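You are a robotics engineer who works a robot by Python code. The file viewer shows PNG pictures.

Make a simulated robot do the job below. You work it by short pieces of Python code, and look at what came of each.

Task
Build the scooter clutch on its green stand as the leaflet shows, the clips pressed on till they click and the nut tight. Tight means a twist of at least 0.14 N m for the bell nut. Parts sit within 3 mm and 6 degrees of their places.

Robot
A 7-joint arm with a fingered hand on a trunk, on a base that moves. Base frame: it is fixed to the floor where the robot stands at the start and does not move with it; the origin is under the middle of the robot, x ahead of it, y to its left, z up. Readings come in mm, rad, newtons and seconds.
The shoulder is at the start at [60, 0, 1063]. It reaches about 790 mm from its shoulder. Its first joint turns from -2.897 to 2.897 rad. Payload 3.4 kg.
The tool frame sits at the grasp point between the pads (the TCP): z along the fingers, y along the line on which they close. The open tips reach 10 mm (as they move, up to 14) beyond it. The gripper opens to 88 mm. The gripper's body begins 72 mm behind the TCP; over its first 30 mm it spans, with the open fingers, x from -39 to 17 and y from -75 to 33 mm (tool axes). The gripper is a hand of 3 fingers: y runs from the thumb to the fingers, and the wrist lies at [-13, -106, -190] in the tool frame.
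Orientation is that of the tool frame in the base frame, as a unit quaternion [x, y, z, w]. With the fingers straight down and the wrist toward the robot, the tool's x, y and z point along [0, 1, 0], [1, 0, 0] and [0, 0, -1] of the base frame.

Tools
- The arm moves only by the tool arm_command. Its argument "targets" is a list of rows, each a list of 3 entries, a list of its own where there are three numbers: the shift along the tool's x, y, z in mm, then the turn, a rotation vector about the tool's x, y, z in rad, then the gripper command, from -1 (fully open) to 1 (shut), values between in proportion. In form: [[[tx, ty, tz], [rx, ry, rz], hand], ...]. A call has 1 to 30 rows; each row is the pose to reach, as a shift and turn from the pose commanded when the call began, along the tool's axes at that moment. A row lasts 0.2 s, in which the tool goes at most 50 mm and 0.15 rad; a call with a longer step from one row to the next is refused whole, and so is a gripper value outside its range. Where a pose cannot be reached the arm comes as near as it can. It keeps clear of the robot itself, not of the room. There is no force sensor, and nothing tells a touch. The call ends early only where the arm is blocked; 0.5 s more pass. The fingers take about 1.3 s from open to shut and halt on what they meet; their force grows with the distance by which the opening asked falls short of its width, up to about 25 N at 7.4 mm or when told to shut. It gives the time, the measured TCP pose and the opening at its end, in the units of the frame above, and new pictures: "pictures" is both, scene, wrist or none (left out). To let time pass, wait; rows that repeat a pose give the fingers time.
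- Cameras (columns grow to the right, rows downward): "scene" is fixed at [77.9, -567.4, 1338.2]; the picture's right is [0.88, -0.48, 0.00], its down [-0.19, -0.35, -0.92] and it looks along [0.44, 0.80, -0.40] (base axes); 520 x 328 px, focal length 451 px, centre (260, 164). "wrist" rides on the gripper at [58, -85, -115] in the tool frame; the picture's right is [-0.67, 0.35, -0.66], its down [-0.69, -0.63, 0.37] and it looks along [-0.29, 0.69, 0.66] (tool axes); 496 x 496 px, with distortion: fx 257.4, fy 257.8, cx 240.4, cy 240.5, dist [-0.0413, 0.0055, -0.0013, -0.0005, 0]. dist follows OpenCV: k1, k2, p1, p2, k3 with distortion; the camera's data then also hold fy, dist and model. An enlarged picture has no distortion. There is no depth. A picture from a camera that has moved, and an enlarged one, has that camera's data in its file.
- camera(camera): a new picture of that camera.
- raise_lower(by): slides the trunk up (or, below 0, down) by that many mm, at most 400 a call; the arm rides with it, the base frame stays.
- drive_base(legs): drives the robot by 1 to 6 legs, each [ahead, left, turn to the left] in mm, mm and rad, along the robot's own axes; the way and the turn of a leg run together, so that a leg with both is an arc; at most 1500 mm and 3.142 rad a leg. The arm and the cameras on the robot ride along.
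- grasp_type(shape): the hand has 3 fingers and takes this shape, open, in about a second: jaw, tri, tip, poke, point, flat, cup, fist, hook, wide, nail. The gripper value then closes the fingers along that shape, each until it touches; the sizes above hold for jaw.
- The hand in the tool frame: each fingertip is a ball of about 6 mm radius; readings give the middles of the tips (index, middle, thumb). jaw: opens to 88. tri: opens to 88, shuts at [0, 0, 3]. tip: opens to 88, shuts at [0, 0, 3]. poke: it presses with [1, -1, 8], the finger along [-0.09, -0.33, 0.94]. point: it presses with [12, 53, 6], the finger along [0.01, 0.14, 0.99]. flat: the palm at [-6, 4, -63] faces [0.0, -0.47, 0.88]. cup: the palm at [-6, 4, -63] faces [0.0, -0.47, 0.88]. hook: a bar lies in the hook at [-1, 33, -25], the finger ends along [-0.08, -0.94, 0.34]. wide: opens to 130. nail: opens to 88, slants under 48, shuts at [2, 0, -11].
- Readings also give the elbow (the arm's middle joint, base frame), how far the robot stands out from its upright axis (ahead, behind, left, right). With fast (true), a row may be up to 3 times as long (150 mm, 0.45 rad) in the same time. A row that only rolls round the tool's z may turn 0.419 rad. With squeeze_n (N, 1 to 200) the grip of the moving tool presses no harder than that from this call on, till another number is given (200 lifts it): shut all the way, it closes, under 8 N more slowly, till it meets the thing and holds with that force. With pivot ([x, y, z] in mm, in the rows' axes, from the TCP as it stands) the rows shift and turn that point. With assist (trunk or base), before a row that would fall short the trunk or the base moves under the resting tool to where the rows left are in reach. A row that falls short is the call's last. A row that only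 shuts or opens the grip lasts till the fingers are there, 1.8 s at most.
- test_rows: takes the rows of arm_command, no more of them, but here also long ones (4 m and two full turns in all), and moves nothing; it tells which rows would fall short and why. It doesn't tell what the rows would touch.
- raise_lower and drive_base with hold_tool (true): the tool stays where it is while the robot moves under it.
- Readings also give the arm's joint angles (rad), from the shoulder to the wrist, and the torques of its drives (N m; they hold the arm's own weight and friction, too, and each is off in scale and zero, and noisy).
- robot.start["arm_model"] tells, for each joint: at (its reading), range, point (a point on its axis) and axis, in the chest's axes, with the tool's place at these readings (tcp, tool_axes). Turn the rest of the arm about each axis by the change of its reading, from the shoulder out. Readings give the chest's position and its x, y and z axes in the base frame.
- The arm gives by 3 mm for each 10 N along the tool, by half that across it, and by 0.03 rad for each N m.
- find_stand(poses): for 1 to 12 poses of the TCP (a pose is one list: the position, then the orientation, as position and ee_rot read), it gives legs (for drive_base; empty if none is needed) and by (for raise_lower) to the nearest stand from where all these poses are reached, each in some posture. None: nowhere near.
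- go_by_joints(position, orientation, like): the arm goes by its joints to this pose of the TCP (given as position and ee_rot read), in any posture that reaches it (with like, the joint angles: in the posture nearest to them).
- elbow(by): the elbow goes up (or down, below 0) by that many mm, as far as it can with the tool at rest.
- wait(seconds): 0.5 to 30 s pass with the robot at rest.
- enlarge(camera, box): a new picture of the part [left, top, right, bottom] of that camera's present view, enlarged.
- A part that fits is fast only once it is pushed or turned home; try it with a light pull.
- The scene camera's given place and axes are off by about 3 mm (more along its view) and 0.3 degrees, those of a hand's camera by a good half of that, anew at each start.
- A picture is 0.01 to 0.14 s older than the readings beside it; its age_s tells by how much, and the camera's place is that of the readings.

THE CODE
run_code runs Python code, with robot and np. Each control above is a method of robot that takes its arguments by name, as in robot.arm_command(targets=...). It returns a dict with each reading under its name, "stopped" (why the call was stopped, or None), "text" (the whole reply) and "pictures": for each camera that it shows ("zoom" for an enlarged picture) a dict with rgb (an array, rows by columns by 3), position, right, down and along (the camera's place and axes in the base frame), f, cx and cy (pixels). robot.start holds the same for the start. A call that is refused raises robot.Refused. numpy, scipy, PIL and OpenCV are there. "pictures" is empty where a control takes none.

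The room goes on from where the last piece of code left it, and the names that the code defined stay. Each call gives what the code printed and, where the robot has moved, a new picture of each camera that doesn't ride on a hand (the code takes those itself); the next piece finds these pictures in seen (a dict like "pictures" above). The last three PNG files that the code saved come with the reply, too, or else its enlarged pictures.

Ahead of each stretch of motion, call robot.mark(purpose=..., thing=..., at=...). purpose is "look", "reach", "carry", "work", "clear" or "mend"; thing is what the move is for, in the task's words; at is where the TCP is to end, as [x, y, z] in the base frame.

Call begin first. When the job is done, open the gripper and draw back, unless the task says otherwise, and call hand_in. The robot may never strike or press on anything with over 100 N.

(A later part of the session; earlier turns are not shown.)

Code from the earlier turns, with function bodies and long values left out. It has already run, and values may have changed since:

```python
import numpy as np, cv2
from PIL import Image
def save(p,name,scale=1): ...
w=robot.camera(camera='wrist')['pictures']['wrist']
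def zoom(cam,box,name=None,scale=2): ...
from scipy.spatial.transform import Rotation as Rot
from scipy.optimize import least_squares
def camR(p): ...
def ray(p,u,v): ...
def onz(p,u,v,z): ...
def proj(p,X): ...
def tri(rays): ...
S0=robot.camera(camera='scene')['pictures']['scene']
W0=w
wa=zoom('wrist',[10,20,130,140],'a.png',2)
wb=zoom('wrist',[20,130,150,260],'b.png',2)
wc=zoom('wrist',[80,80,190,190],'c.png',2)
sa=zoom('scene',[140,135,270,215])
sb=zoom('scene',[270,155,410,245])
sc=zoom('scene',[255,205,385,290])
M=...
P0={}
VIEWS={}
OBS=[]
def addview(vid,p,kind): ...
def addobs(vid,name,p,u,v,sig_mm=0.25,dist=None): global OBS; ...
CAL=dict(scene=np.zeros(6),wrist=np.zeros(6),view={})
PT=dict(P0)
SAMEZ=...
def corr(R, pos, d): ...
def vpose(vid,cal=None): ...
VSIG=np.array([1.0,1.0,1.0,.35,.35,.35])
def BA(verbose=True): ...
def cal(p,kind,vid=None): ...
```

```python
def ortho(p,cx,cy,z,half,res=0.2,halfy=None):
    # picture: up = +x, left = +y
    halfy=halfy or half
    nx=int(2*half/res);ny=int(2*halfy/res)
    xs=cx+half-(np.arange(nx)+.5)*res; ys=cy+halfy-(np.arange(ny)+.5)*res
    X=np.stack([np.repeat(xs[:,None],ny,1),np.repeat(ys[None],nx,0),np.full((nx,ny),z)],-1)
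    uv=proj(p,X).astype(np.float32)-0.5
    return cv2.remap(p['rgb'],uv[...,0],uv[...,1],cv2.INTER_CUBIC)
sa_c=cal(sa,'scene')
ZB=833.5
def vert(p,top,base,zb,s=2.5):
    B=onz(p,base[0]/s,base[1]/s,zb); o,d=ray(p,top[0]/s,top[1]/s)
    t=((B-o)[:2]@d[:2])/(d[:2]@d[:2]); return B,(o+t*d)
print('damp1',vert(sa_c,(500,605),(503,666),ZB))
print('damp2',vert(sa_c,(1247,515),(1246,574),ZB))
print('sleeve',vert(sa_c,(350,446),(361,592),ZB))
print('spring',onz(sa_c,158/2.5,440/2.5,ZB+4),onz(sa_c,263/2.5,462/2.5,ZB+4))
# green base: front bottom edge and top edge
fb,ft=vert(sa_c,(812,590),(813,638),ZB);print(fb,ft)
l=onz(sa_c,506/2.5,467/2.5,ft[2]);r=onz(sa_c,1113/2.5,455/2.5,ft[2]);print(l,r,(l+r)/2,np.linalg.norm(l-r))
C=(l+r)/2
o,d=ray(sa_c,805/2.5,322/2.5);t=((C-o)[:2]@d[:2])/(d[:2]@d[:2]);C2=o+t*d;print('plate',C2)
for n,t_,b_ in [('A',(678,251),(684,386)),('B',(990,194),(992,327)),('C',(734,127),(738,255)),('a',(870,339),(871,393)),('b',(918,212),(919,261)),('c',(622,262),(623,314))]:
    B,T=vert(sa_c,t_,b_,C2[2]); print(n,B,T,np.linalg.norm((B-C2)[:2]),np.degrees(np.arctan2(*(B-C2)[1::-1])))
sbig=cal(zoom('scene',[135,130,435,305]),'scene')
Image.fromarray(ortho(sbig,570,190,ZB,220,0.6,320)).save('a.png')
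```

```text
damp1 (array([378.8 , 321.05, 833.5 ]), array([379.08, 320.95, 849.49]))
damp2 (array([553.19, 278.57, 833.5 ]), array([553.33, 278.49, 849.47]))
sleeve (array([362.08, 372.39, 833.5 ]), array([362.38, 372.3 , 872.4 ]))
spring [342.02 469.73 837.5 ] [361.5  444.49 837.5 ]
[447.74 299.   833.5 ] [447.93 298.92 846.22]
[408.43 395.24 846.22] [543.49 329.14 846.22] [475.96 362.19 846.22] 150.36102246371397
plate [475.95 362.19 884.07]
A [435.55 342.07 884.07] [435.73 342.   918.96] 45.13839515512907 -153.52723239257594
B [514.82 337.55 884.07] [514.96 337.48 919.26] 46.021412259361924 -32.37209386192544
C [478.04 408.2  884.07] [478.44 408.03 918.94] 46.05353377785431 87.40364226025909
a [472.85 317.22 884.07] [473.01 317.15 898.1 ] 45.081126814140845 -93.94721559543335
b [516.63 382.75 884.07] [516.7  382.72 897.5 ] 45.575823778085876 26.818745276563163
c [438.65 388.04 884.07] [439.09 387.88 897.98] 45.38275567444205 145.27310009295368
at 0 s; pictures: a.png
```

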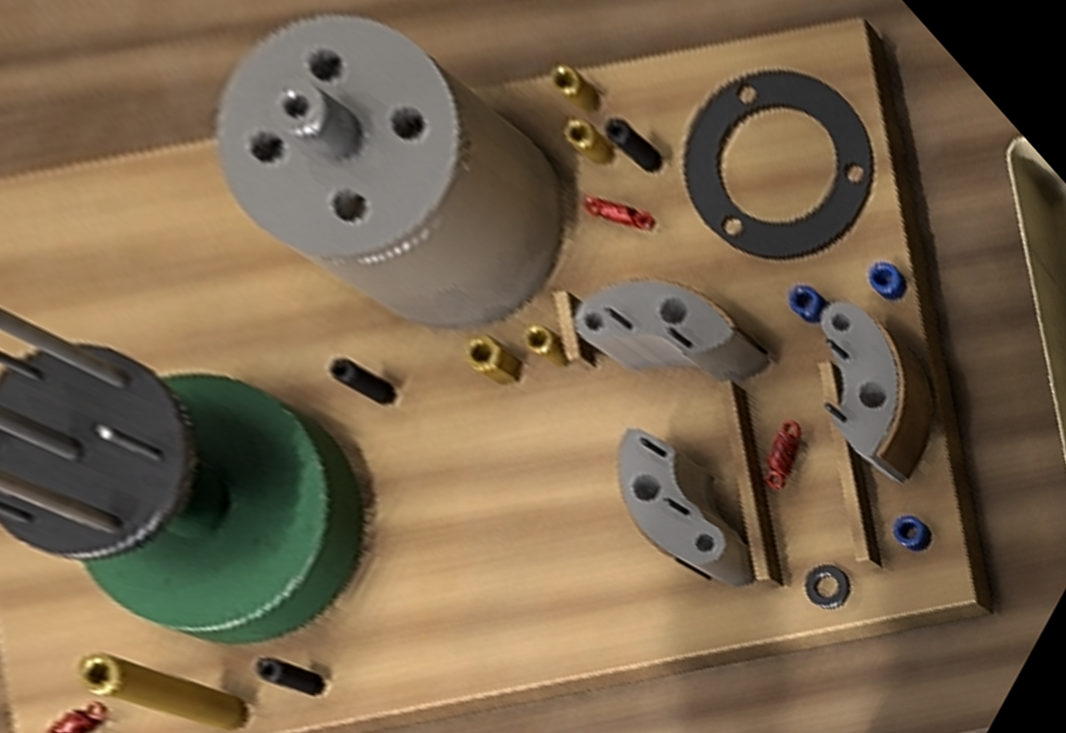

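```python
from scipy.spatial.transform import Slerp
from scipy.ndimage import uniform_filter1d
def Ryaw(psi,tx=0,ty=0):
    a=np.radians(psi); y=np.array([np.cos(a),np.sin(a),0]); z=np.array([0,0,-1.]); x=np.cross(y,z)
    return np.stack([x,y,z],1)@Rot.from_rotvec(np.radians([tx,ty,0])).as_matrix()
class ST: pass
st=ST(); st.p=np.array(robot.start['position'],float); st.R=Rot.from_quat([.7071,.7071,0.0005,0]).as_matrix(); st.g=-1.; st.last=robot.start; st.log=[]
def gv(mm): return float(np.clip(1-2*mm/88,-1,1))
def plan(wps,smooth=1.6):
    # wps: dict(p,R,g,v(mm/row))
    P=[st.p];Rs=[st.R];G=[st.g];T=[0]
    for w_ in wps:
        p=np.array(w_.get('p',P[-1]),float);R=w_.get('R',Rs[-1]);g=w_.get('g',G[-1])
        ang=np.linalg.norm(Rot.from_matrix(Rs[-1].T@R).as_rotvec())
        n=max(np.linalg.norm(p-P[-1])/w_.get('v',40),ang/w_.get('w',0.135),abs(g-G[-1])/0.35,w_.get('n',0.05))
        P.append(p);Rs.append(R);G.append(g);T.append(T[-1]+n)
    T=np.array(T);N=int(np.ceil(T[-1]+smooth-1e-6));T*= (N-smooth)/T[-1]
    k=20;tt=np.arange(-3*k,(N+3)*k+1)/k; tc=np.clip(tt-smooth/2,0,T[-1])
    Pd=np.stack([np.interp(tc,T,np.array(P)[:,i]) for i in range(3)],1);Gd=np.interp(tc,T,G)
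    Q=Slerp(T,Rot.from_matrix(np.array(Rs)))(tc).as_quat()
    for i in range(1,len(Q)):
        if Q[i]@Q[i-1]<0:Q[i]*=-1
    if smooth>0:
        m=int(smooth*k)//2*2+1
        Pd=uniform_filter1d(Pd,m,0,mode='nearest');Q=uniform_filter1d(Q,m,0,mode='nearest');Gd=uniform_filter1d(Gd,m,0,mode='nearest')
    idx=[(3+i)*k for i in range(1,N+1)]
    out=[(Pd[i],Rot.from_quat(Q[i]).as_matrix(),float(np.clip(Gd[i],-1,1))) for i in idx]
    out[-1]=(P[-1],Rs[-1],G[-1]); return out
def rows_of(seq):
    return [[[float(a) for a in st.R.T@(p-st.p)],[float(a) for a in Rot.from_matrix(st.R.T@R).as_rotvec()],float(g)] for p,R,g in seq]
def Rm(r): return Rot.from_quat(r['ee_rot']).as_matrix()
def report(r):
    dp=np.array(r['position'])-st.p; dr=Rot.from_matrix(Rm(r)@st.R.T).as_rotvec()*1e3
    print('t',r['clock'],'pos',r['position'],'err',dp,'rot err mrad',dr,'gap',r['finger_gap'],'stopped',r['stopped']);print('  tips',r['fingertips'],'q',r['joint angles'],'tq',r['joint torques'])
def run(seq,**kw):
    while seq:
        part,seq=seq[:30],seq[30:]
        r=robot.arm_command(targets=rows_of(part),**kw)
        st.p,st.R,st.g=part[-1]; st.last=r; st.log.append((st.p.copy(),st.R.copy(),st.g,{k:v for k,v in r.items() if k!='pictures'}))
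        report(r)
        if r['stopped'] or np.linalg.norm(np.array(r['position'])-st.p)>8: print(r['text']); break
    return r
def go(*wps,smooth=1.6,**kw): return run(plan(wps,smooth),**kw)
def test(*wps):
    s=plan(wps); s=s[::max(1,int(np.ceil(len(s)/29)))]+[s[-1]]
    print(robot.test_rows(targets=rows_of(s))['text'])
def mark(purpose,thing,at): robot.mark(purpose=purpose,thing=thing,at=[float(a) for a in at])
def shape(s):
    r=robot.grasp_type(shape=s); st.g=-1.; st.last=r; report(r); return r
test(dict(p=[480,170,1020],R=Ryaw(0)),dict(p=[553,278,900]),dict(p=[553,278,843]))
mark('reach','damper',[553,278,843])
shape('tip')
zoom('scene',[170,0,340,160],'a.png',2)
r=go(dict(p=[470,170,1020],R=Ryaw(0),g=gv(34)))
print(r['text'])
W1=robot.camera(camera='wrist')['pictures']['wrist'];save(W1,'b.png',2)
zoom('scene',[160,25,230,75],'c.png',2.5)
```

```text
every row is in reach
fingertips at the last pose, as now bent (base frame): [[602.0, 282.0, 840.0], [603.0, 268.0, 839.0], [503.0, 277.0, 842.0]]
t 0.9 pos [309.7, -140.9, 1160.4] err [-0.1  0.1 -0.2] rot err mrad [ 0.71 -0.71  1.41] gap 88.1 stopped None
  tips [[1.0, 49.3, 2.3], [-8.5, -2.9, -36.1], [0.0, -50.1, 0.4]] q [-0.073, -0.656, -0.532, 2.054, -0.051, 1.077, -0.452] tq [0.86, -1.86, 1.59, -4.9, 0.19, -0.35, 0.06]
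t 3.9 pos [470.8, 169.9, 1019.3] err [ 0.8 -0.1 -0.7] rot err mrad [0. 0. 0.] gap 30.3 stopped None
  tips [[0.7, 19.0, 3.2], [-7.8, -2.7, -39.9], [0.8, -21.8, 2.4]] q [-0.038, 0.068, 0.45, 1.984, -0.588, 0.585, 0.89] tq [-0.08, -5.98, 0.2, -5.42, -0.23, -0.35, 0.07]
clock: 3.9
position: [470.8, 169.9, 1019.3]
ee_rot: [0.707, 0.707, 0.0, 0.0]
finger_gap: 30.3
shape: tip
fingertips: [[0.7, 19.0, 3.2], [-7.8, -2.7, -39.9], [0.8, -21.8, 2.4]]
joint angles: [-0.038, 0.068, 0.45, 1.984, -0.588, 0.585, 0.89]
joint torques: [-0.08, -5.98, 0.2, -5.42, -0.23, -0.35, 0.07]
elbow: [106.8, 17.9, 1318.8]
joints allow a turn about the tool's z of: [2.094, -0.175]
trunk travel left (down, up): [-536.0, 54.0]
robot x, y, heading: [1.6, -1.0, -0.001]
stands out: [510.0, 245.0, 258.0, 236.0]
chest position: [0.1, 1.1, 1062.1]
chest axes: [[1.0, 0.0, 0.0005], [0.0, 1.0, -0.0008], [-0.0005, 0.0008, 1.0]]
at 4 s; pictures: scene, a.png, b.png, c.png
```

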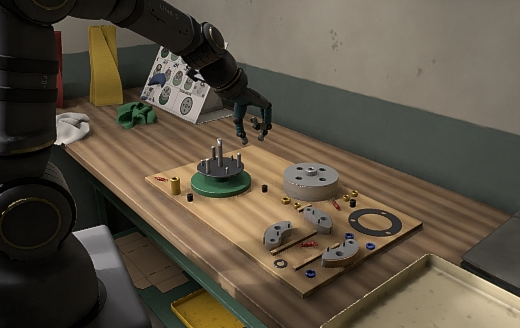

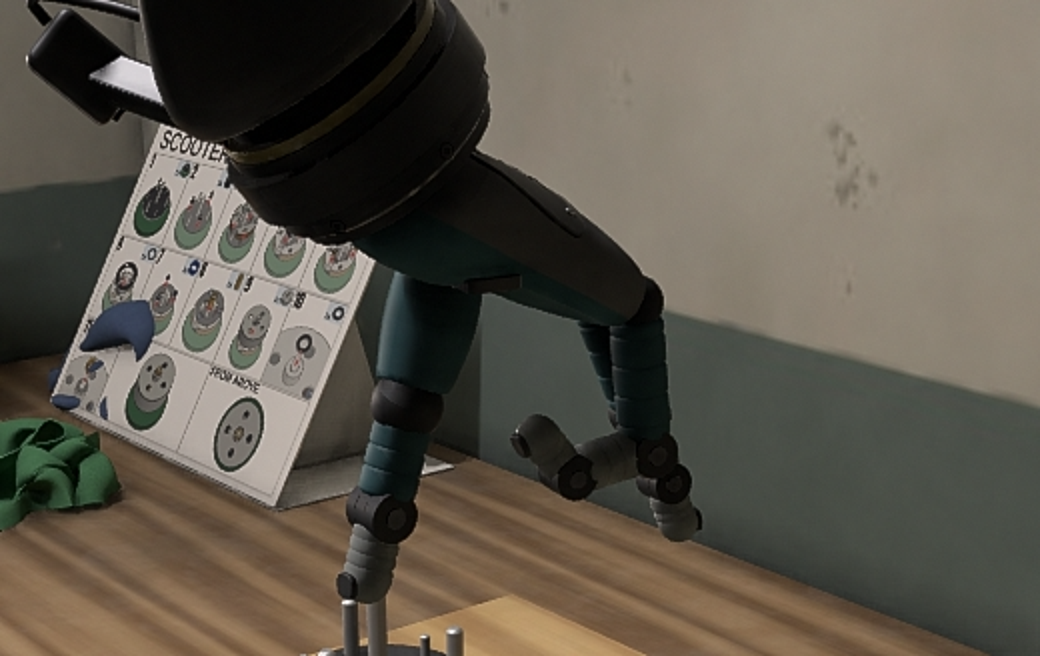

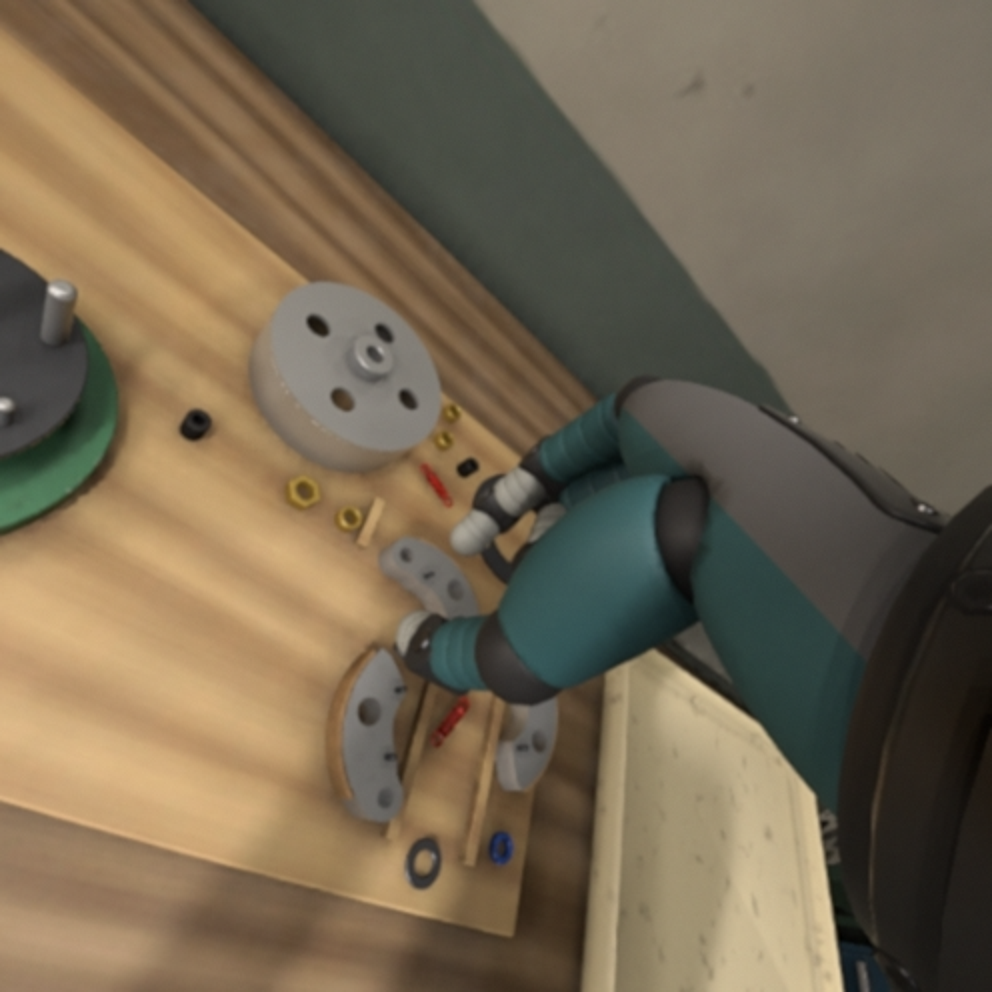

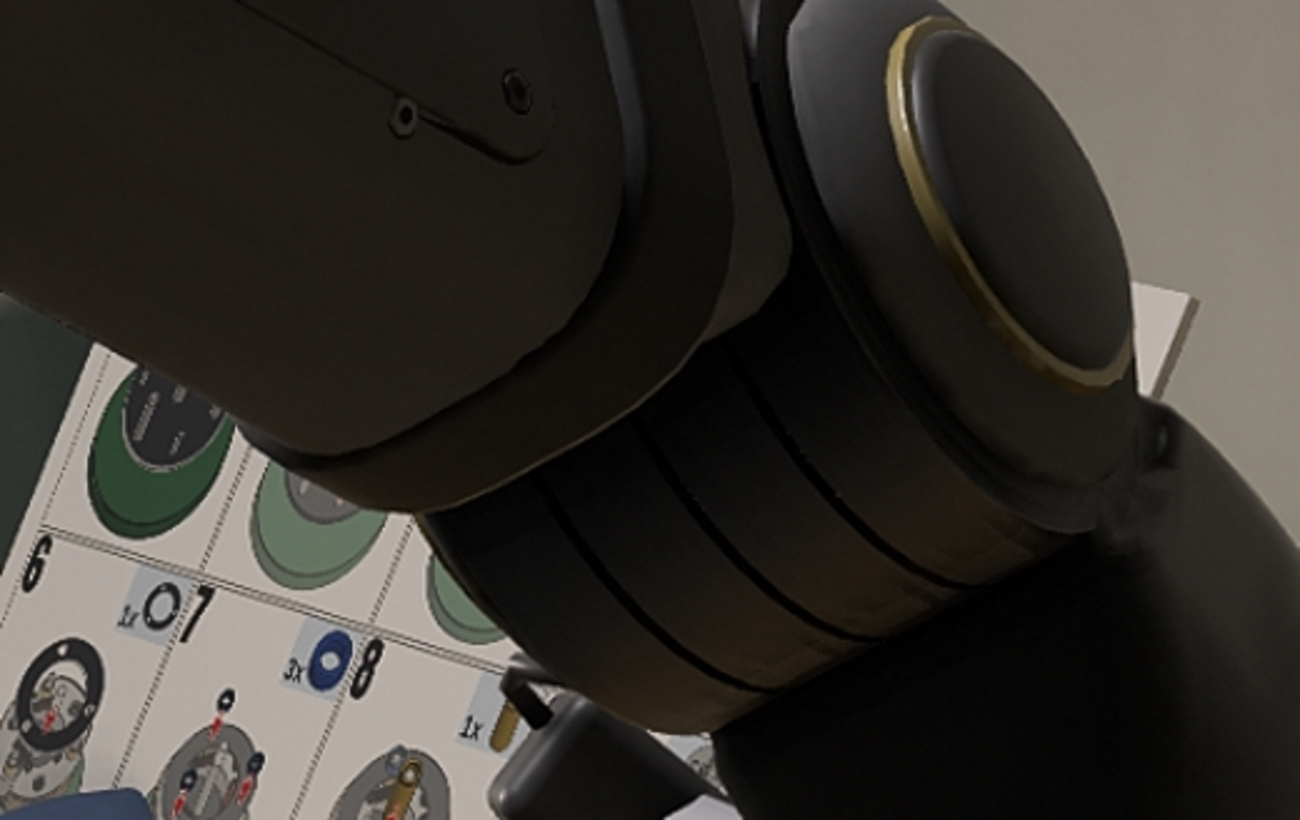

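```python
from scipy.ndimage import map_coordinates, gaussian_filter
from PIL import ImageDraw
BASE={}
def snap(cam):
    p=robot.camera(camera=cam)['pictures'][cam]; BASE[cam]=p; return p
def zoomat(cam,X,half_px=None):
    b=cal(BASE[cam],cam); u,v=proj(b,X)
    if cam=='wrist':
        h=half_px or 41; u=np.clip(u,h,496-h); v=np.clip(v,h,496-h); box=[u-h,v-h,u+h,v+h]
    else:
        h=half_px or 43; hv=h*328/520; u=np.clip(u,h,520-h); v=np.clip(v,hv,328-hv); box=[u-h,v-hv,u+h,v+hv]
    return zoom(cam,[int(round(a)) for a in box])
def fitcirc(pc,X,r,search=3,rtol=0.8,res=0.1,arcs=None):
    half=r+rtol+search+2; im=ortho(pc,X[0],X[1],X[2],half,res).astype(float)
    g=np.log(gaussian_filter(im,(1.5,1.5,0))+12); gy,gx=np.gradient(g,axis=(0,1))
    th=np.linspace(0,2*np.pi,90,endpoint=False)
    if arcs: th=np.concatenate([np.radians(np.arange(a,b,4)) for a,b in arcs])
    c,s=np.cos(th),np.sin(th); n=im.shape[0]
    def score(dx,dy,rr):
        i=(half-(dx[...,None]+rr[...,None]*c))/res-.5; j=(half-(dy[...,None]+rr[...,None]*s))/res-.5
        tot=0;tt=0
        for k in range(3):
            a=map_coordinates(gy[...,k],[i,j],order=1);b=map_coordinates(gx[...,k],[i,j],order=1)
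            tot=tot+(a*c+b*s)**2; tt=tt+(a*s-b*c)**2
        return (np.maximum(np.sqrt(tot)-np.sqrt(tt),0)**0.6).mean(-1)
    best=np.array([0,0,r])
    for sr,rt,stp in [(search,rtol,0.25),(0.3,min(0.3,rtol),0.05)]:
        A=np.meshgrid(best[0]+np.arange(-sr,sr+1e-6,stp),best[1]+np.arange(-sr,sr+1e-6,stp),best[2]+np.arange(-rt,rt+1e-6,stp),indexing='ij')
        S=score(*A);k=np.argmax(S);best=np.array([a.ravel()[k] for a in A])
    return np.array([X[0]+best[0],X[1]+best[1],X[2]]),best[2]
def tile(pc,X,half,circles=(),label='',size=240):
    res=2*half/size; im=Image.fromarray(ortho(pc,X[0],X[1],X[2],half+1e-6,res)); d=ImageDraw.Draw(im)
    for C,r,col in circles:
        j=(X[1]+half-C[1])/res; i=(X[0]+half-C[0])/res
        for a in np.radians(np.arange(0,360,15)):
            u,v=j+r/res*np.cos(a)-.5,i+r/res*np.sin(a)-.5; d.rectangle([u-.5,v-.5,u+.5,v+.5],fill=col)
        d.line([j-3,i,j+3,i],fill=col);d.line([j,i-3,j,i+3],fill=col)
    d.text((2,2),label,fill=(255,255,0)); return im
def sheet(tiles,name,cols=5):
    s=tiles[0].width;h=tiles[0].height; rows=(len(tiles)+cols-1)//cols; im=Image.new('RGB',(s*min(cols,len(tiles)),h*rows))
    for i,t in enumerate(tiles): im.paste(t,(s*(i%cols),h*(i//cols)))
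    im.save(name)
RAD={}
for k in M:
    RAD[k]= 8 if k.startswith('bellh') else 5.3 if 'piv' in k else 7.6 if 'big' in k else 5.4 if 'ringh' in k else 5.2
RAD.update(bellhub=6.5,nut=6,damp3=3.8,washer=6.5,damp1=3.8,damp2=3.8)
PT['damp1']=np.array([379,321,849.3]);PT['damp2']=np.array([553.3,278.5,849.3])
FOUND={}
def measure(cam,vid,names,search=3,rtol=0.8,name='a.png'):
    b=snap(cam); 
    if vid not in VIEWS: addview(vid,b,cam)
    T=[]
    for n in names:
        u,v=proj(cal(b,cam,vid),PT[n])
        if not(4<u<b['rgb'].shape[1]-4 and 4<v<b['rgb'].shape[0]-4): continue
        p=zoomat(cam,PT[n]); pc=cal(p,cam,vid); C,r=fitcirc(pc,PT[n],RAD[n],search,rtol)
        FOUND[vid,n]=(p,proj(pc,C),C,r); T.append(tile(pc,C,RAD[n]+6,[(C,r,(0,255,0))],'%s d=%.1f,%.1f r=%.2f'%(n,*(C-PT[n])[:2],r)))
    sheet(T,name)
def accept(vid,names,sig=0.25):
    for n in names:
        if (vid,n) in FOUND:
            p,uv,C,r=FOUND[vid,n]; addobs(vid,n,p,uv[0],uv[1],sig)
L1=['bellhub','bellh1','bellh2','bellh3','bellh4','nut','sp1','sp2','sp3','damp3','damp2','shB_piv','shB_big','shA_piv','shA_big','shC_big','washer','clip1']
measure('wrist','W1',L1,search=6)
L0=L1+['shC_piv','ringh1','ringh2','ringh3','clip2','clip3','damp1']
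measure('scene','S',L0,search=2,name='b.png')
```

```text
at 4 s; pictures: a.png, b.png
```

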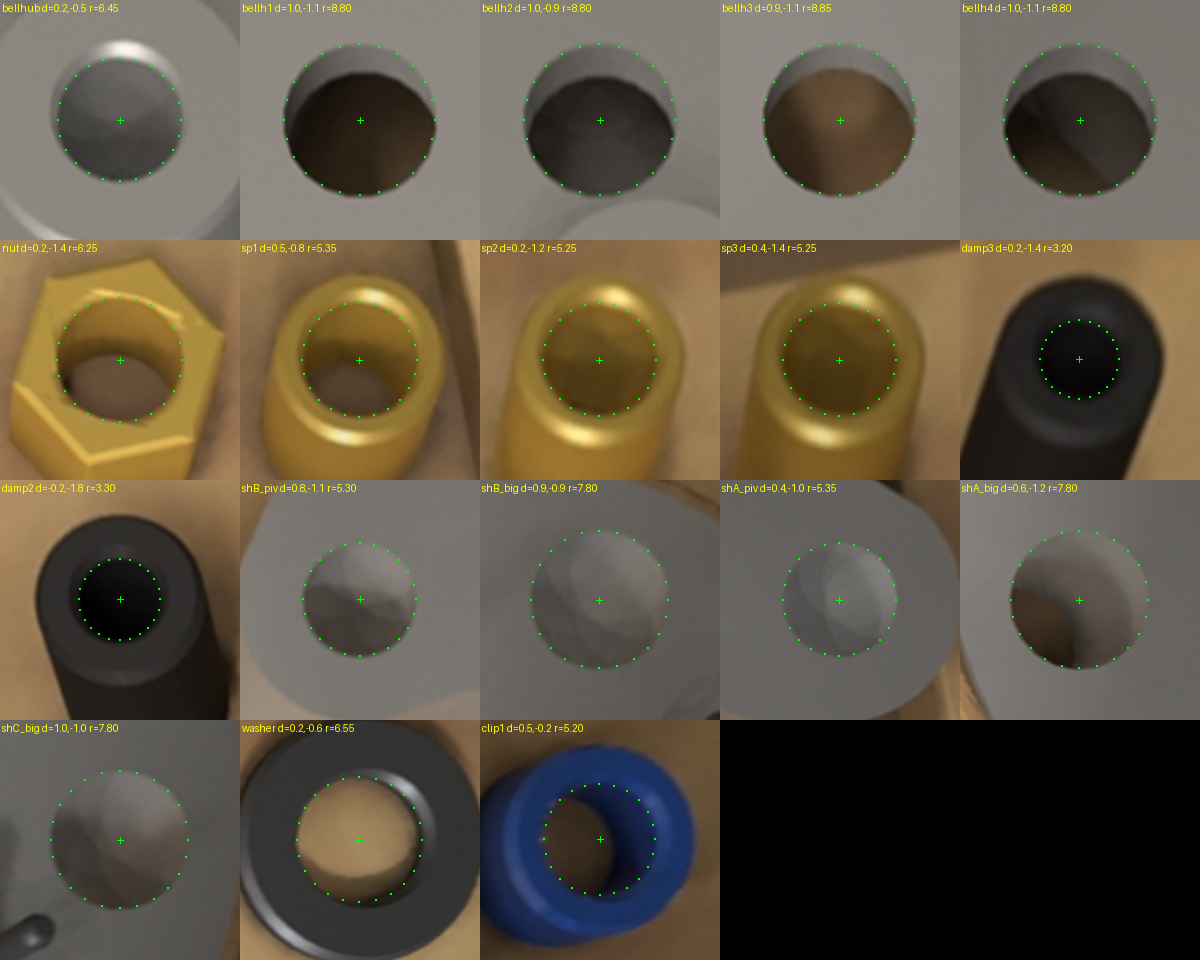

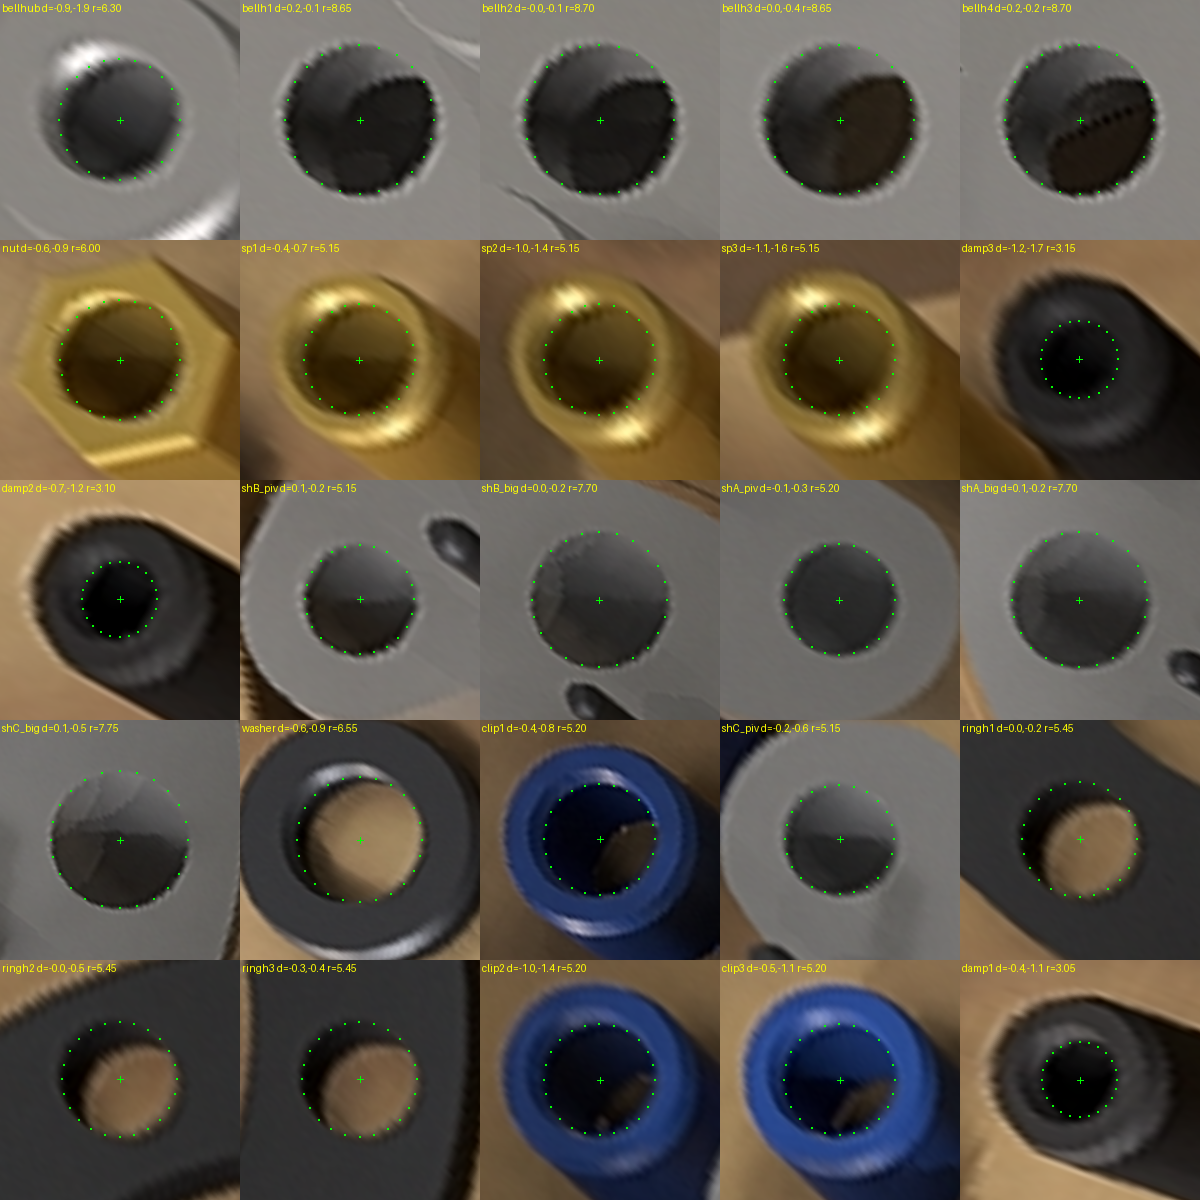

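```python
for n in L0: RAD[n]=FOUND['S',n][3]+0.05
accept('W1',L1,0.15);accept('S',L0,0.2)
for n in L0:
    if n in M:
        p=M[n][3]; pc=cal(p,'wrist','W0'); C,r=fitcirc(pc,PT[n],RAD[n],1.5,0.3); uv=proj(pc,C); addobs('W0',n,p,uv[0],uv[1],0.2)
BA()
for k in L0: print(k,PT[k])
sd=zoom('scene',[180,125,266,179],'a.png',2.5)
sh=zoom('scene',[200,75,310,150],'b.png',2.5)
wd=zoom('wrist',[0,125,110,235],'c.png',2)
```

```text
S 35 rms 0.09 []
W0 33 rms 0.12 []
W1 18 rms 0.04 []
scene [-5.76  0.03 -1.64 -0.95  0.9   0.28] wrist [ 0.22  0.58 -0.58  0.39 -0.28  0.09]
W0 [ 0.46  0.53 -0.09  0.03 -0.04 -0.02]
W1 [-0.43 -0.44  0.   -0.01  0.03  0.02]
sd [1.15 1.43 1.29 1.72 1.63 1.96 1.45 1.3  1.3  1.38 1.37 1.76] [1.9  1.67 1.74]
bellhub [657.24 235.18 887.52]
bellh1 [650.66 273.75 875.32]
bellh2 [695.8  241.82 875.3 ]
bellh3 [618.69 228.57 875.28]
bellh4 [663.86 196.58 875.3 ]
nut [568.94 204.9  843.75]
sp1 [577.23 171.45 843.62]
sp2 [698.45 147.58 843.6 ]
sp3 [729.83 156.11 843.62]
damp3 [692.85 117.64 849.41]
damp2 [552.58 276.23 849.93]
shB_piv [579.03 127.06 851.97]
shB_big [585.14  81.31 851.94]
shA_piv [450.67  63.07 851.92]
shA_big [482.5   96.48 851.96]
shC_big [536.8  -33.84 851.93]
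washer [437.37  11.14 835.47]
clip1 [467.97 -41.1  839.16]
shC_piv [578.92 -15.39 851.94]
ringh1 [652.88  67.89 835.84]
ringh2 [731.84  59.26 835.83]
ringh3 [684.75  -4.9  835.82]
clip2 [604.67  20.83 839.14]
clip3 [618.56 -26.45 839.14]
damp1 [372.45 300.2  860.  ]
at 4 s; pictures: a.png, b.png, c.png
```

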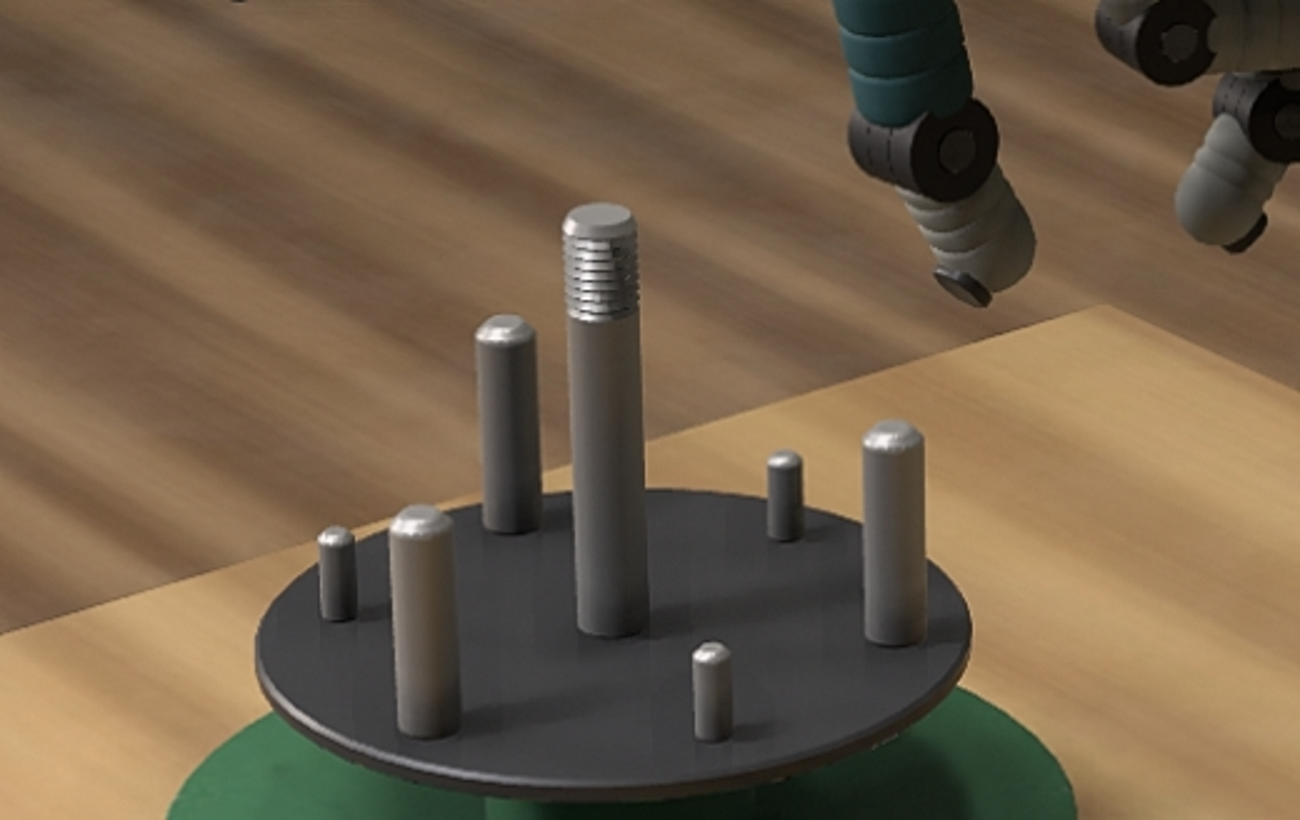

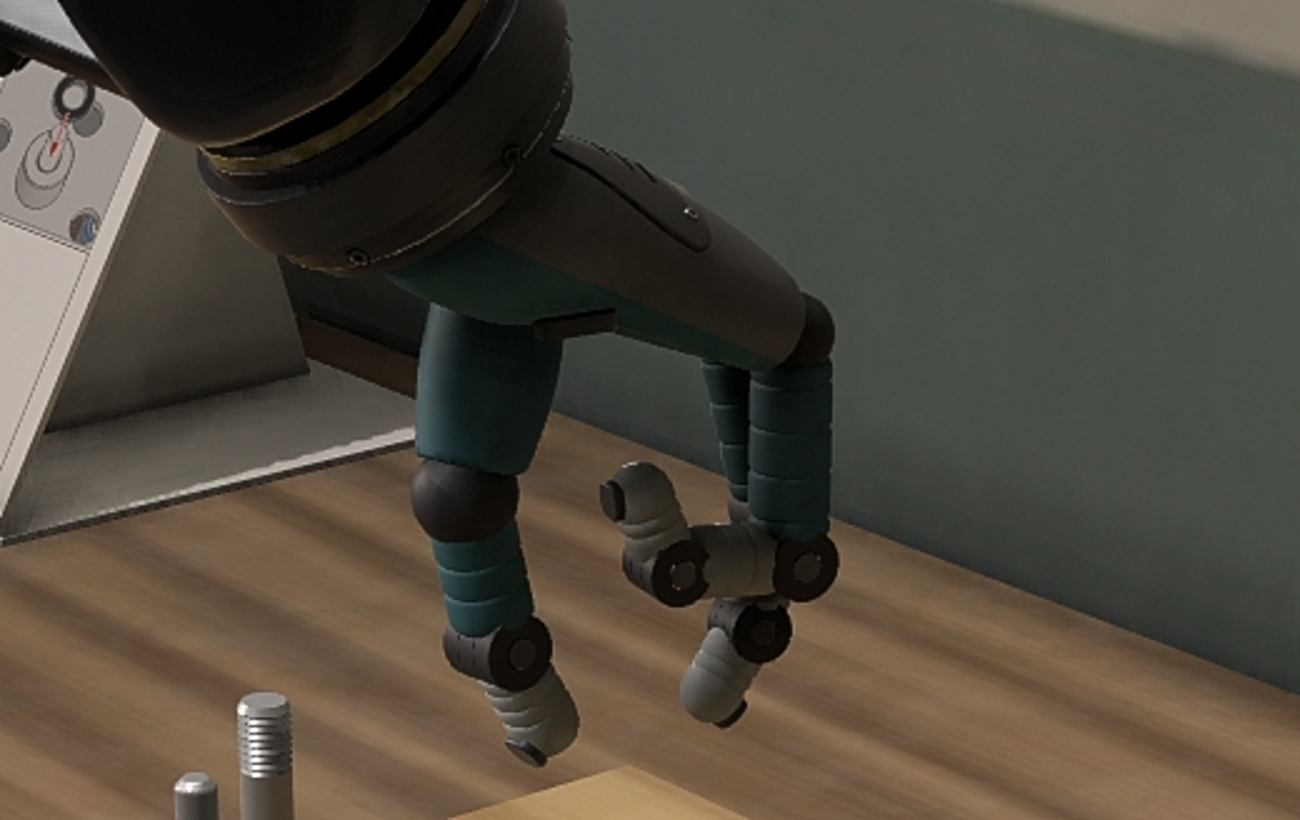

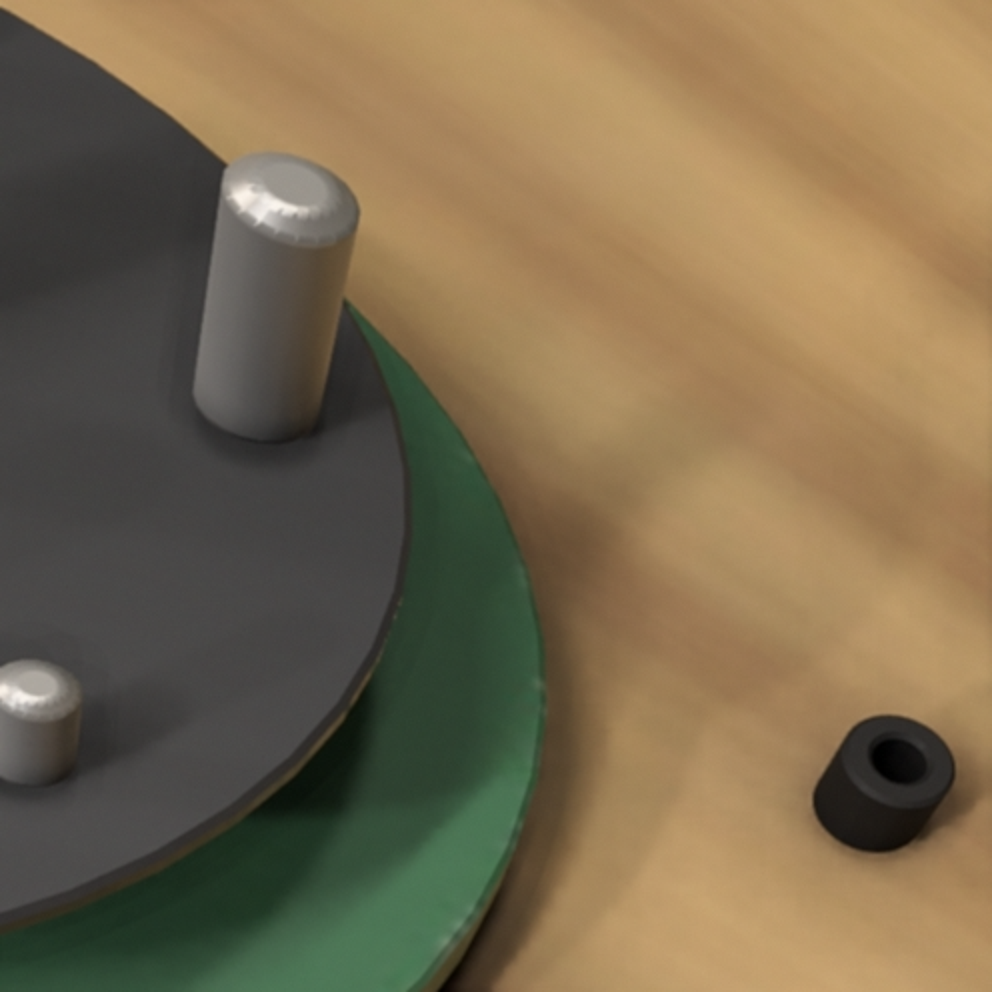

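```python
for n,(u,v) in dict(shaft=(600,213),pC=(506,322),pA=(421,514),pB=(893,429),pa=(711,648),pb=(785,456),pc=(336,533)).items(): addobs('S',n,sd,u/2.5,v/2.5,0.25)
addobs('W1','pB',wd,294/2,183/2,0.15);addobs('W1','pa',wd,35/2,682/2,0.15)
SAMEZ+= [['pA','pB','pC'],['pa','pb','pc'],['damp1','damp2','damp3']]
BA()
for n in ['pA','pB','pC','pa','pb','pc','damp1','damp2','damp3']: print(n,PT[n])
CEN=(PT['pA']+PT['pB']+PT['pC'])/3;print(CEN,(PT['pa']+PT['pb']+PT['pc'])/3)
sdc=cal(sd,'scene')
def atxy(p,u,v,C):
    o,d=ray(p,u,v);t=((np.array(C)-o)[:2]@d[:2])/(d[:2]@d[:2]);return o+t*d
print('shaft top',atxy(sdc,600/2.5,213/2.5,CEN),'thread end',atxy(sdc,603/2.5,310/2.5,CEN),'base',atxy(sdc,613/2.5,622/2.5,CEN))
def planeview(p,O,ex,ey,hx,hy,res=0.2,grid=10):
    nx=int(2*hx/res);ny=int(2*hy/res)
    a=-hx+(np.arange(nx)+.5)*res;b=-hy+(np.arange(ny)+.5)*res
    X=np.array(O)+a[None,:,None]*np.array(ex)+b[:,None,None]*np.array(ey)
    uv=proj(p,X).astype(np.float32)-0.5
    im=Image.fromarray(cv2.remap(p['rgb'],uv[...,0],uv[...,1],cv2.INTER_CUBIC));d=ImageDraw.Draw(im,'RGBA')
    if grid:
        for g in np.arange(-200,201,grid):
            d.line([(g+hx)/res,0,(g+hx)/res,ny],fill=(255,255,0,120 if g==0 else 45));d.line([0,(g+hy)/res,nx,(g+hy)/res],fill=(255,255,0,120 if g==0 else 45))
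    return im
R_=Rm(st.last);p_=np.array(st.last['position'])
planeview(cal(sh,'scene'),p_+R_@[0,0,-40],R_[:,1],R_[:,2],80,65,0.15).save('a.png')
AM=robot.start['arm_model']
def fk(q):
    R=np.eye(3);t=np.zeros(3);pts=[]
    for i in range(7):
        a=np.array(AM['axis'][i]);a=a/np.linalg.norm(a);p=np.array(AM['point'][i]);Ri=Rot.from_rotvec(a*(q[i]-AM['at'][i])).as_matrix()
        pts.append(R@p+t); t=t+R@(p-Ri@p);R=R@Ri
    return R@np.array(AM['tcp'])+t,R@np.array(AM['tool_axes']).T,np.array(pts)
print(fk(st.last['joint angles'])[0]+st.last['chest position'])
for psi in [-90,-60,30,60,90,120]:
    print('---',psi); test(dict(p=[476,362,990],R=Ryaw(psi)),dict(p=[476,362,900]))
```

```text
S 42 rms 0.09 []
W0 33 rms 0.12 []
W1 20 rms 0.04 []
scene [-6.07  0.35 -2.33 -1.05  0.78  0.29] wrist [ 0.43  0.94 -0.82  0.38 -0.25  0.23]
W0 [ 0.48  0.63 -0.09  0.03 -0.03 -0.02]
W1 [-0.41 -0.47 -0.04 -0.01  0.02  0.03]
sd [1.12 1.37 1.14 1.72 1.62 1.96 1.43 1.26 1.28 1.38 1.36 1.76] [1.85 1.67 1.73]
pA [435.8  339.93 920.08]
pB [515.18 335.9  920.08]
pC [479.27 407.68 920.08]
pa [473.29 315.82 898.83]
pb [516.57 379.95 898.83]
pc [439.   385.46 898.83]
damp1 [379.   318.62 849.45]
damp2 [552.96 276.23 849.48]
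damp3 [693.07 117.51 849.43]
[476.75 361.17 920.08] [476.29 360.41 898.83]
shaft top [476.79 361.15 955.33] thread end [476.72 361.19 938.89] base [476.52 361.27 884.6 ]
[ 471.27  169.65 1018.55]
--- -90
would fall short: row 11, 12, 13, 14, 15, 16, 17 (row 11: joint 6 at its end (1 is at the shoulder); short by 7.0 mm and 0.052 rad; no clear posture reaches the last pose from here; it does with the base 71.0 mm ahead and 71.0 to the left; it does with the tool turned by [0.367, -0.367, 0.0] rad about the base axes; with assist the robot looks for a place from which the rows are in reach)
fingertips at the last pose, as now bent (base frame): [[476.0, 342.0, 897.0], [468.0, 364.0, 940.0], [476.0, 382.0, 898.0]]
--- -60
every row is in reach
fingertips at the last pose, as now bent (base frame): [[486.0, 344.0, 897.0], [468.0, 359.0, 940.0], [466.0, 379.0, 898.0]]
--- 30
every row is in reach
fingertips at the last pose, as now bent (base frame): [[493.0, 370.0, 897.0], [478.0, 352.0, 940.0], [458.0, 350.0, 898.0]]
--- 60
every row is in reach
fingertips at the last pose, as now bent (base frame): [[486.0, 377.0, 897.0], [482.0, 354.0, 940.0], [466.0, 343.0, 898.0]]
--- 90
every row is in reach
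fingertips at the last pose, as now bent (base frame): [[476.0, 380.0, 897.0], [484.0, 358.0, 940.0], [476.0, 340.0, 898.0]]
--- 120
every row is in reach
fingertips at the last pose, as now bent (base frame): [[467.0, 377.0, 897.0], [485.0, 362.0, 940.0], [487.0, 343.0, 898.0]]
at 4 s; pictures: scene, a.png
```

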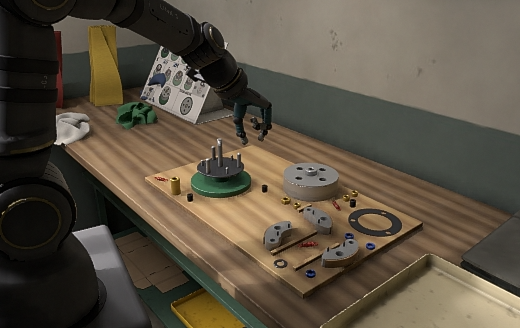

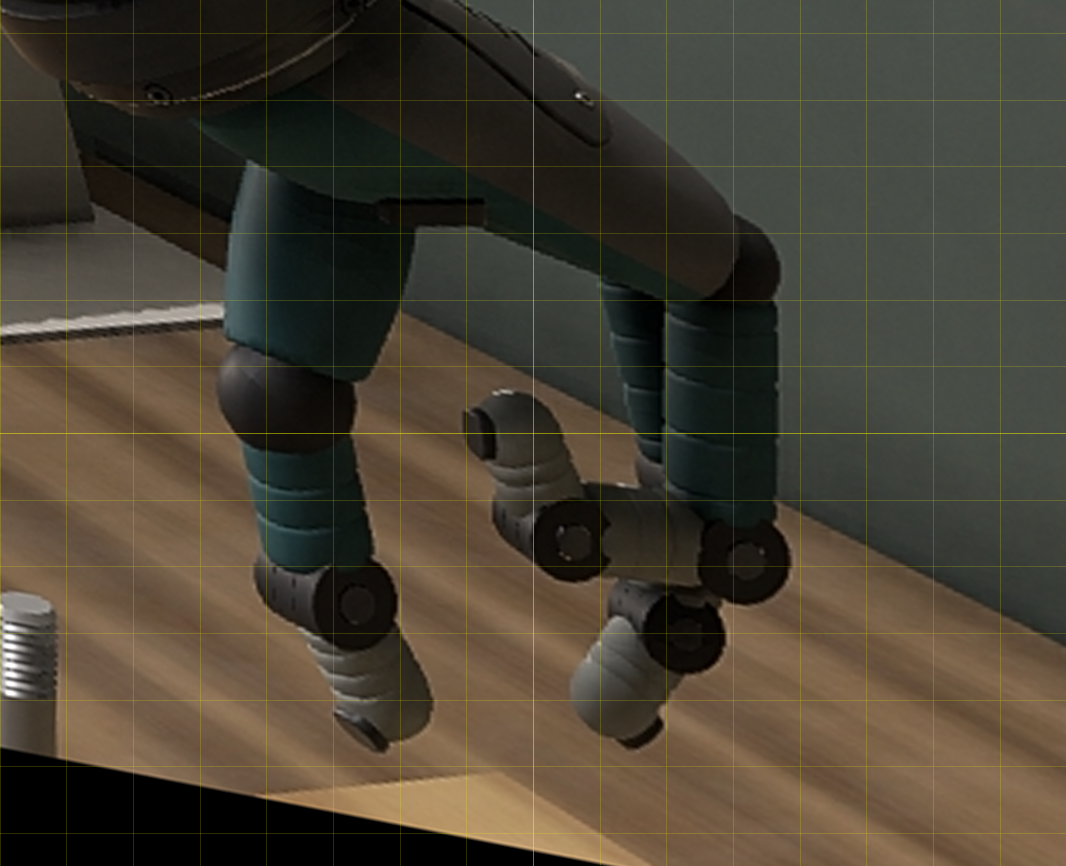

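```python
r=robot.camera(camera='wrist');print(r.keys());print(r['text'])
def tips(r=None):
    r=r or st.last; return np.array(r['position'])+np.array(r['fingertips'])@Rm(r).T
def overlay(pc,name,pts=(),balls=(),circs=(),scale=2,lines=()):
    im=Image.fromarray(pc['rgb']);im=im.resize((int(im.width*scale),int(im.height*scale)),Image.BICUBIC);d=ImageDraw.Draw(im)
    for X in pts:
        u,v=proj(pc,X)*scale;d.line([u-5,v,u+5,v],fill=(0,255,0));d.line([u,v-5,u,v+5],fill=(0,255,0))
    for X,r in balls:
        dv=np.array(X)-pc['position'];dv/=np.linalg.norm(dv);a=np.cross(dv,[0,0,1]);a/=np.linalg.norm(a);b=np.cross(dv,a)
        for t in np.radians(np.arange(0,360,10)):
            u,v=proj(pc,X+r*(a*np.cos(t)+b*np.sin(t)))*scale;d.ellipse([u-1,v-1,u+1,v+1],fill=(255,0,255))
    for c in circs:
        X,r=c[:2];col=c[2] if len(c)>2 else (0,255,0)
        for t in np.radians(np.arange(0,360,10 if r<20 else 3)):
            u,v=proj(pc,np.array(X)+r*np.array([np.cos(t),np.sin(t),0]))*scale;d.ellipse([u-1,v-1,u+1,v+1],fill=col)
    for A,B in lines:
        d.line([*(proj(pc,A)*scale),*(proj(pc,B)*scale)],fill=(0,255,255))
    if name: im.save(name)
    return im
snap('wrist');snap('scene')
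T=tips()
overlay(cal(zoomat('wrist',p_,60),'wrist','W1'),'a.png',balls=[(t,6) for t in T],pts=[p_])
overlay(cal(zoomat('scene',p_,43),'scene'),'b.png',balls=[(t,6) for t in T],pts=[p_])
```

```text
dict_keys(['stopped', 'text', 'taken', 'pictures'])
taken
at 4 s; pictures: a.png, b.png
```

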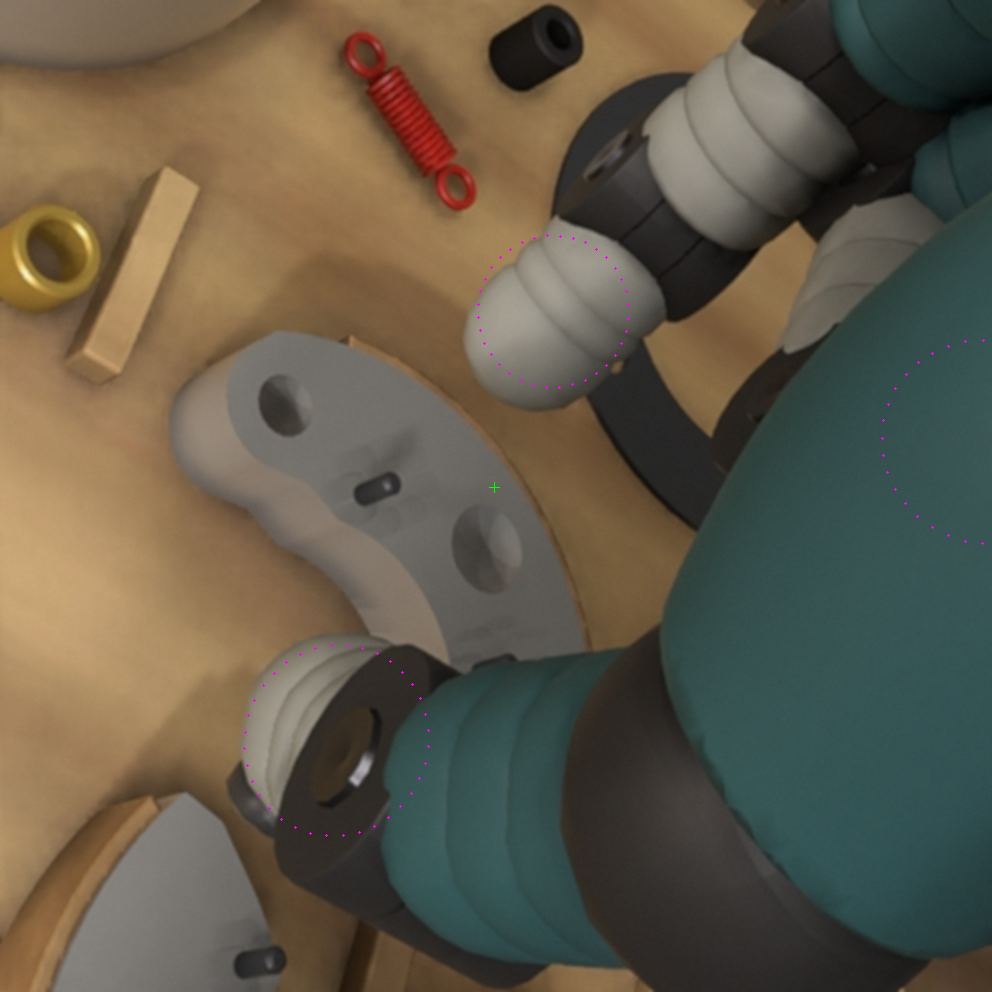

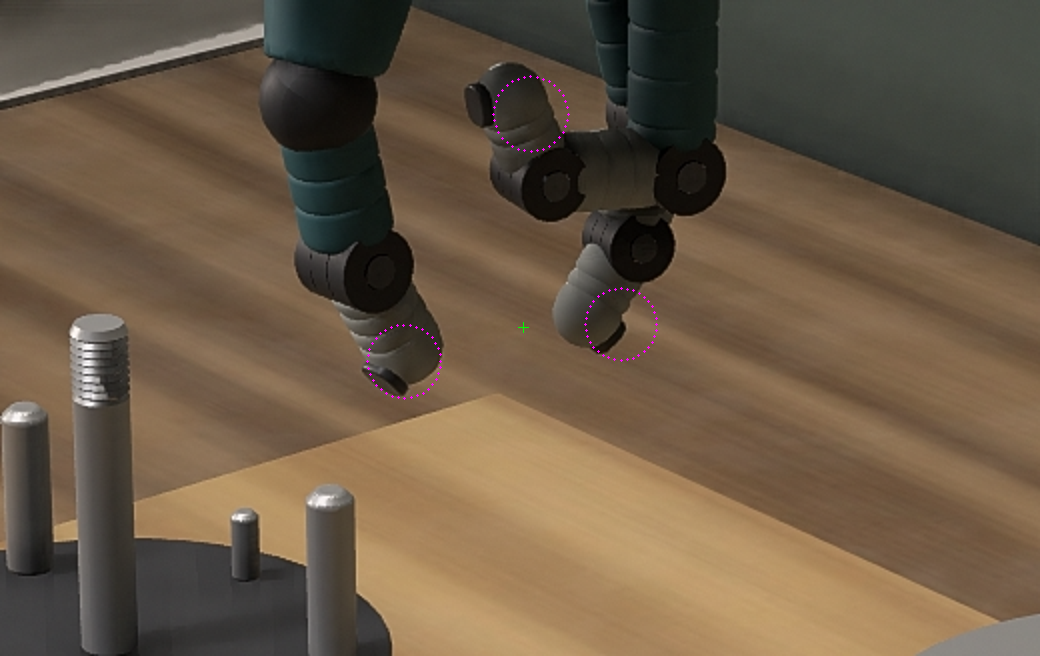

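```python
T0=tips(robot.start)
im=overlay(cal(W0,'wrist','W0'),None,balls=[(t,6) for t in T0],scale=4); im.crop((600,800,1250,1650)).save('a.png')
im=overlay(cal(S0,'scene'),None,balls=[(t,6) for t in T0],scale=8); im.crop((1550,650,2650,1300)).save('b.png')
print(robot.test_rows(targets=[[[0,0,0],[0,0,0],st.g]]))
```

```text
{'stopped': None, 'text': 'every row is in reach\nfingertips at the last pose, as now bent (base frame): [[489.0, 169.0, 1017.0], [467.0, 161.0, 1060.0], [449.0, 169.0, 1018.0]]', 'every row is in reach': '', 'fingertips at the last pose, as now bent (base frame)': [[489.0, 169.0, 1017.0], [467.0, 161.0, 1060.0], [449.0, 169.0, 1018.0]], 'pictures': {}}
at 4 s; pictures: scene, a.png, b.png
```

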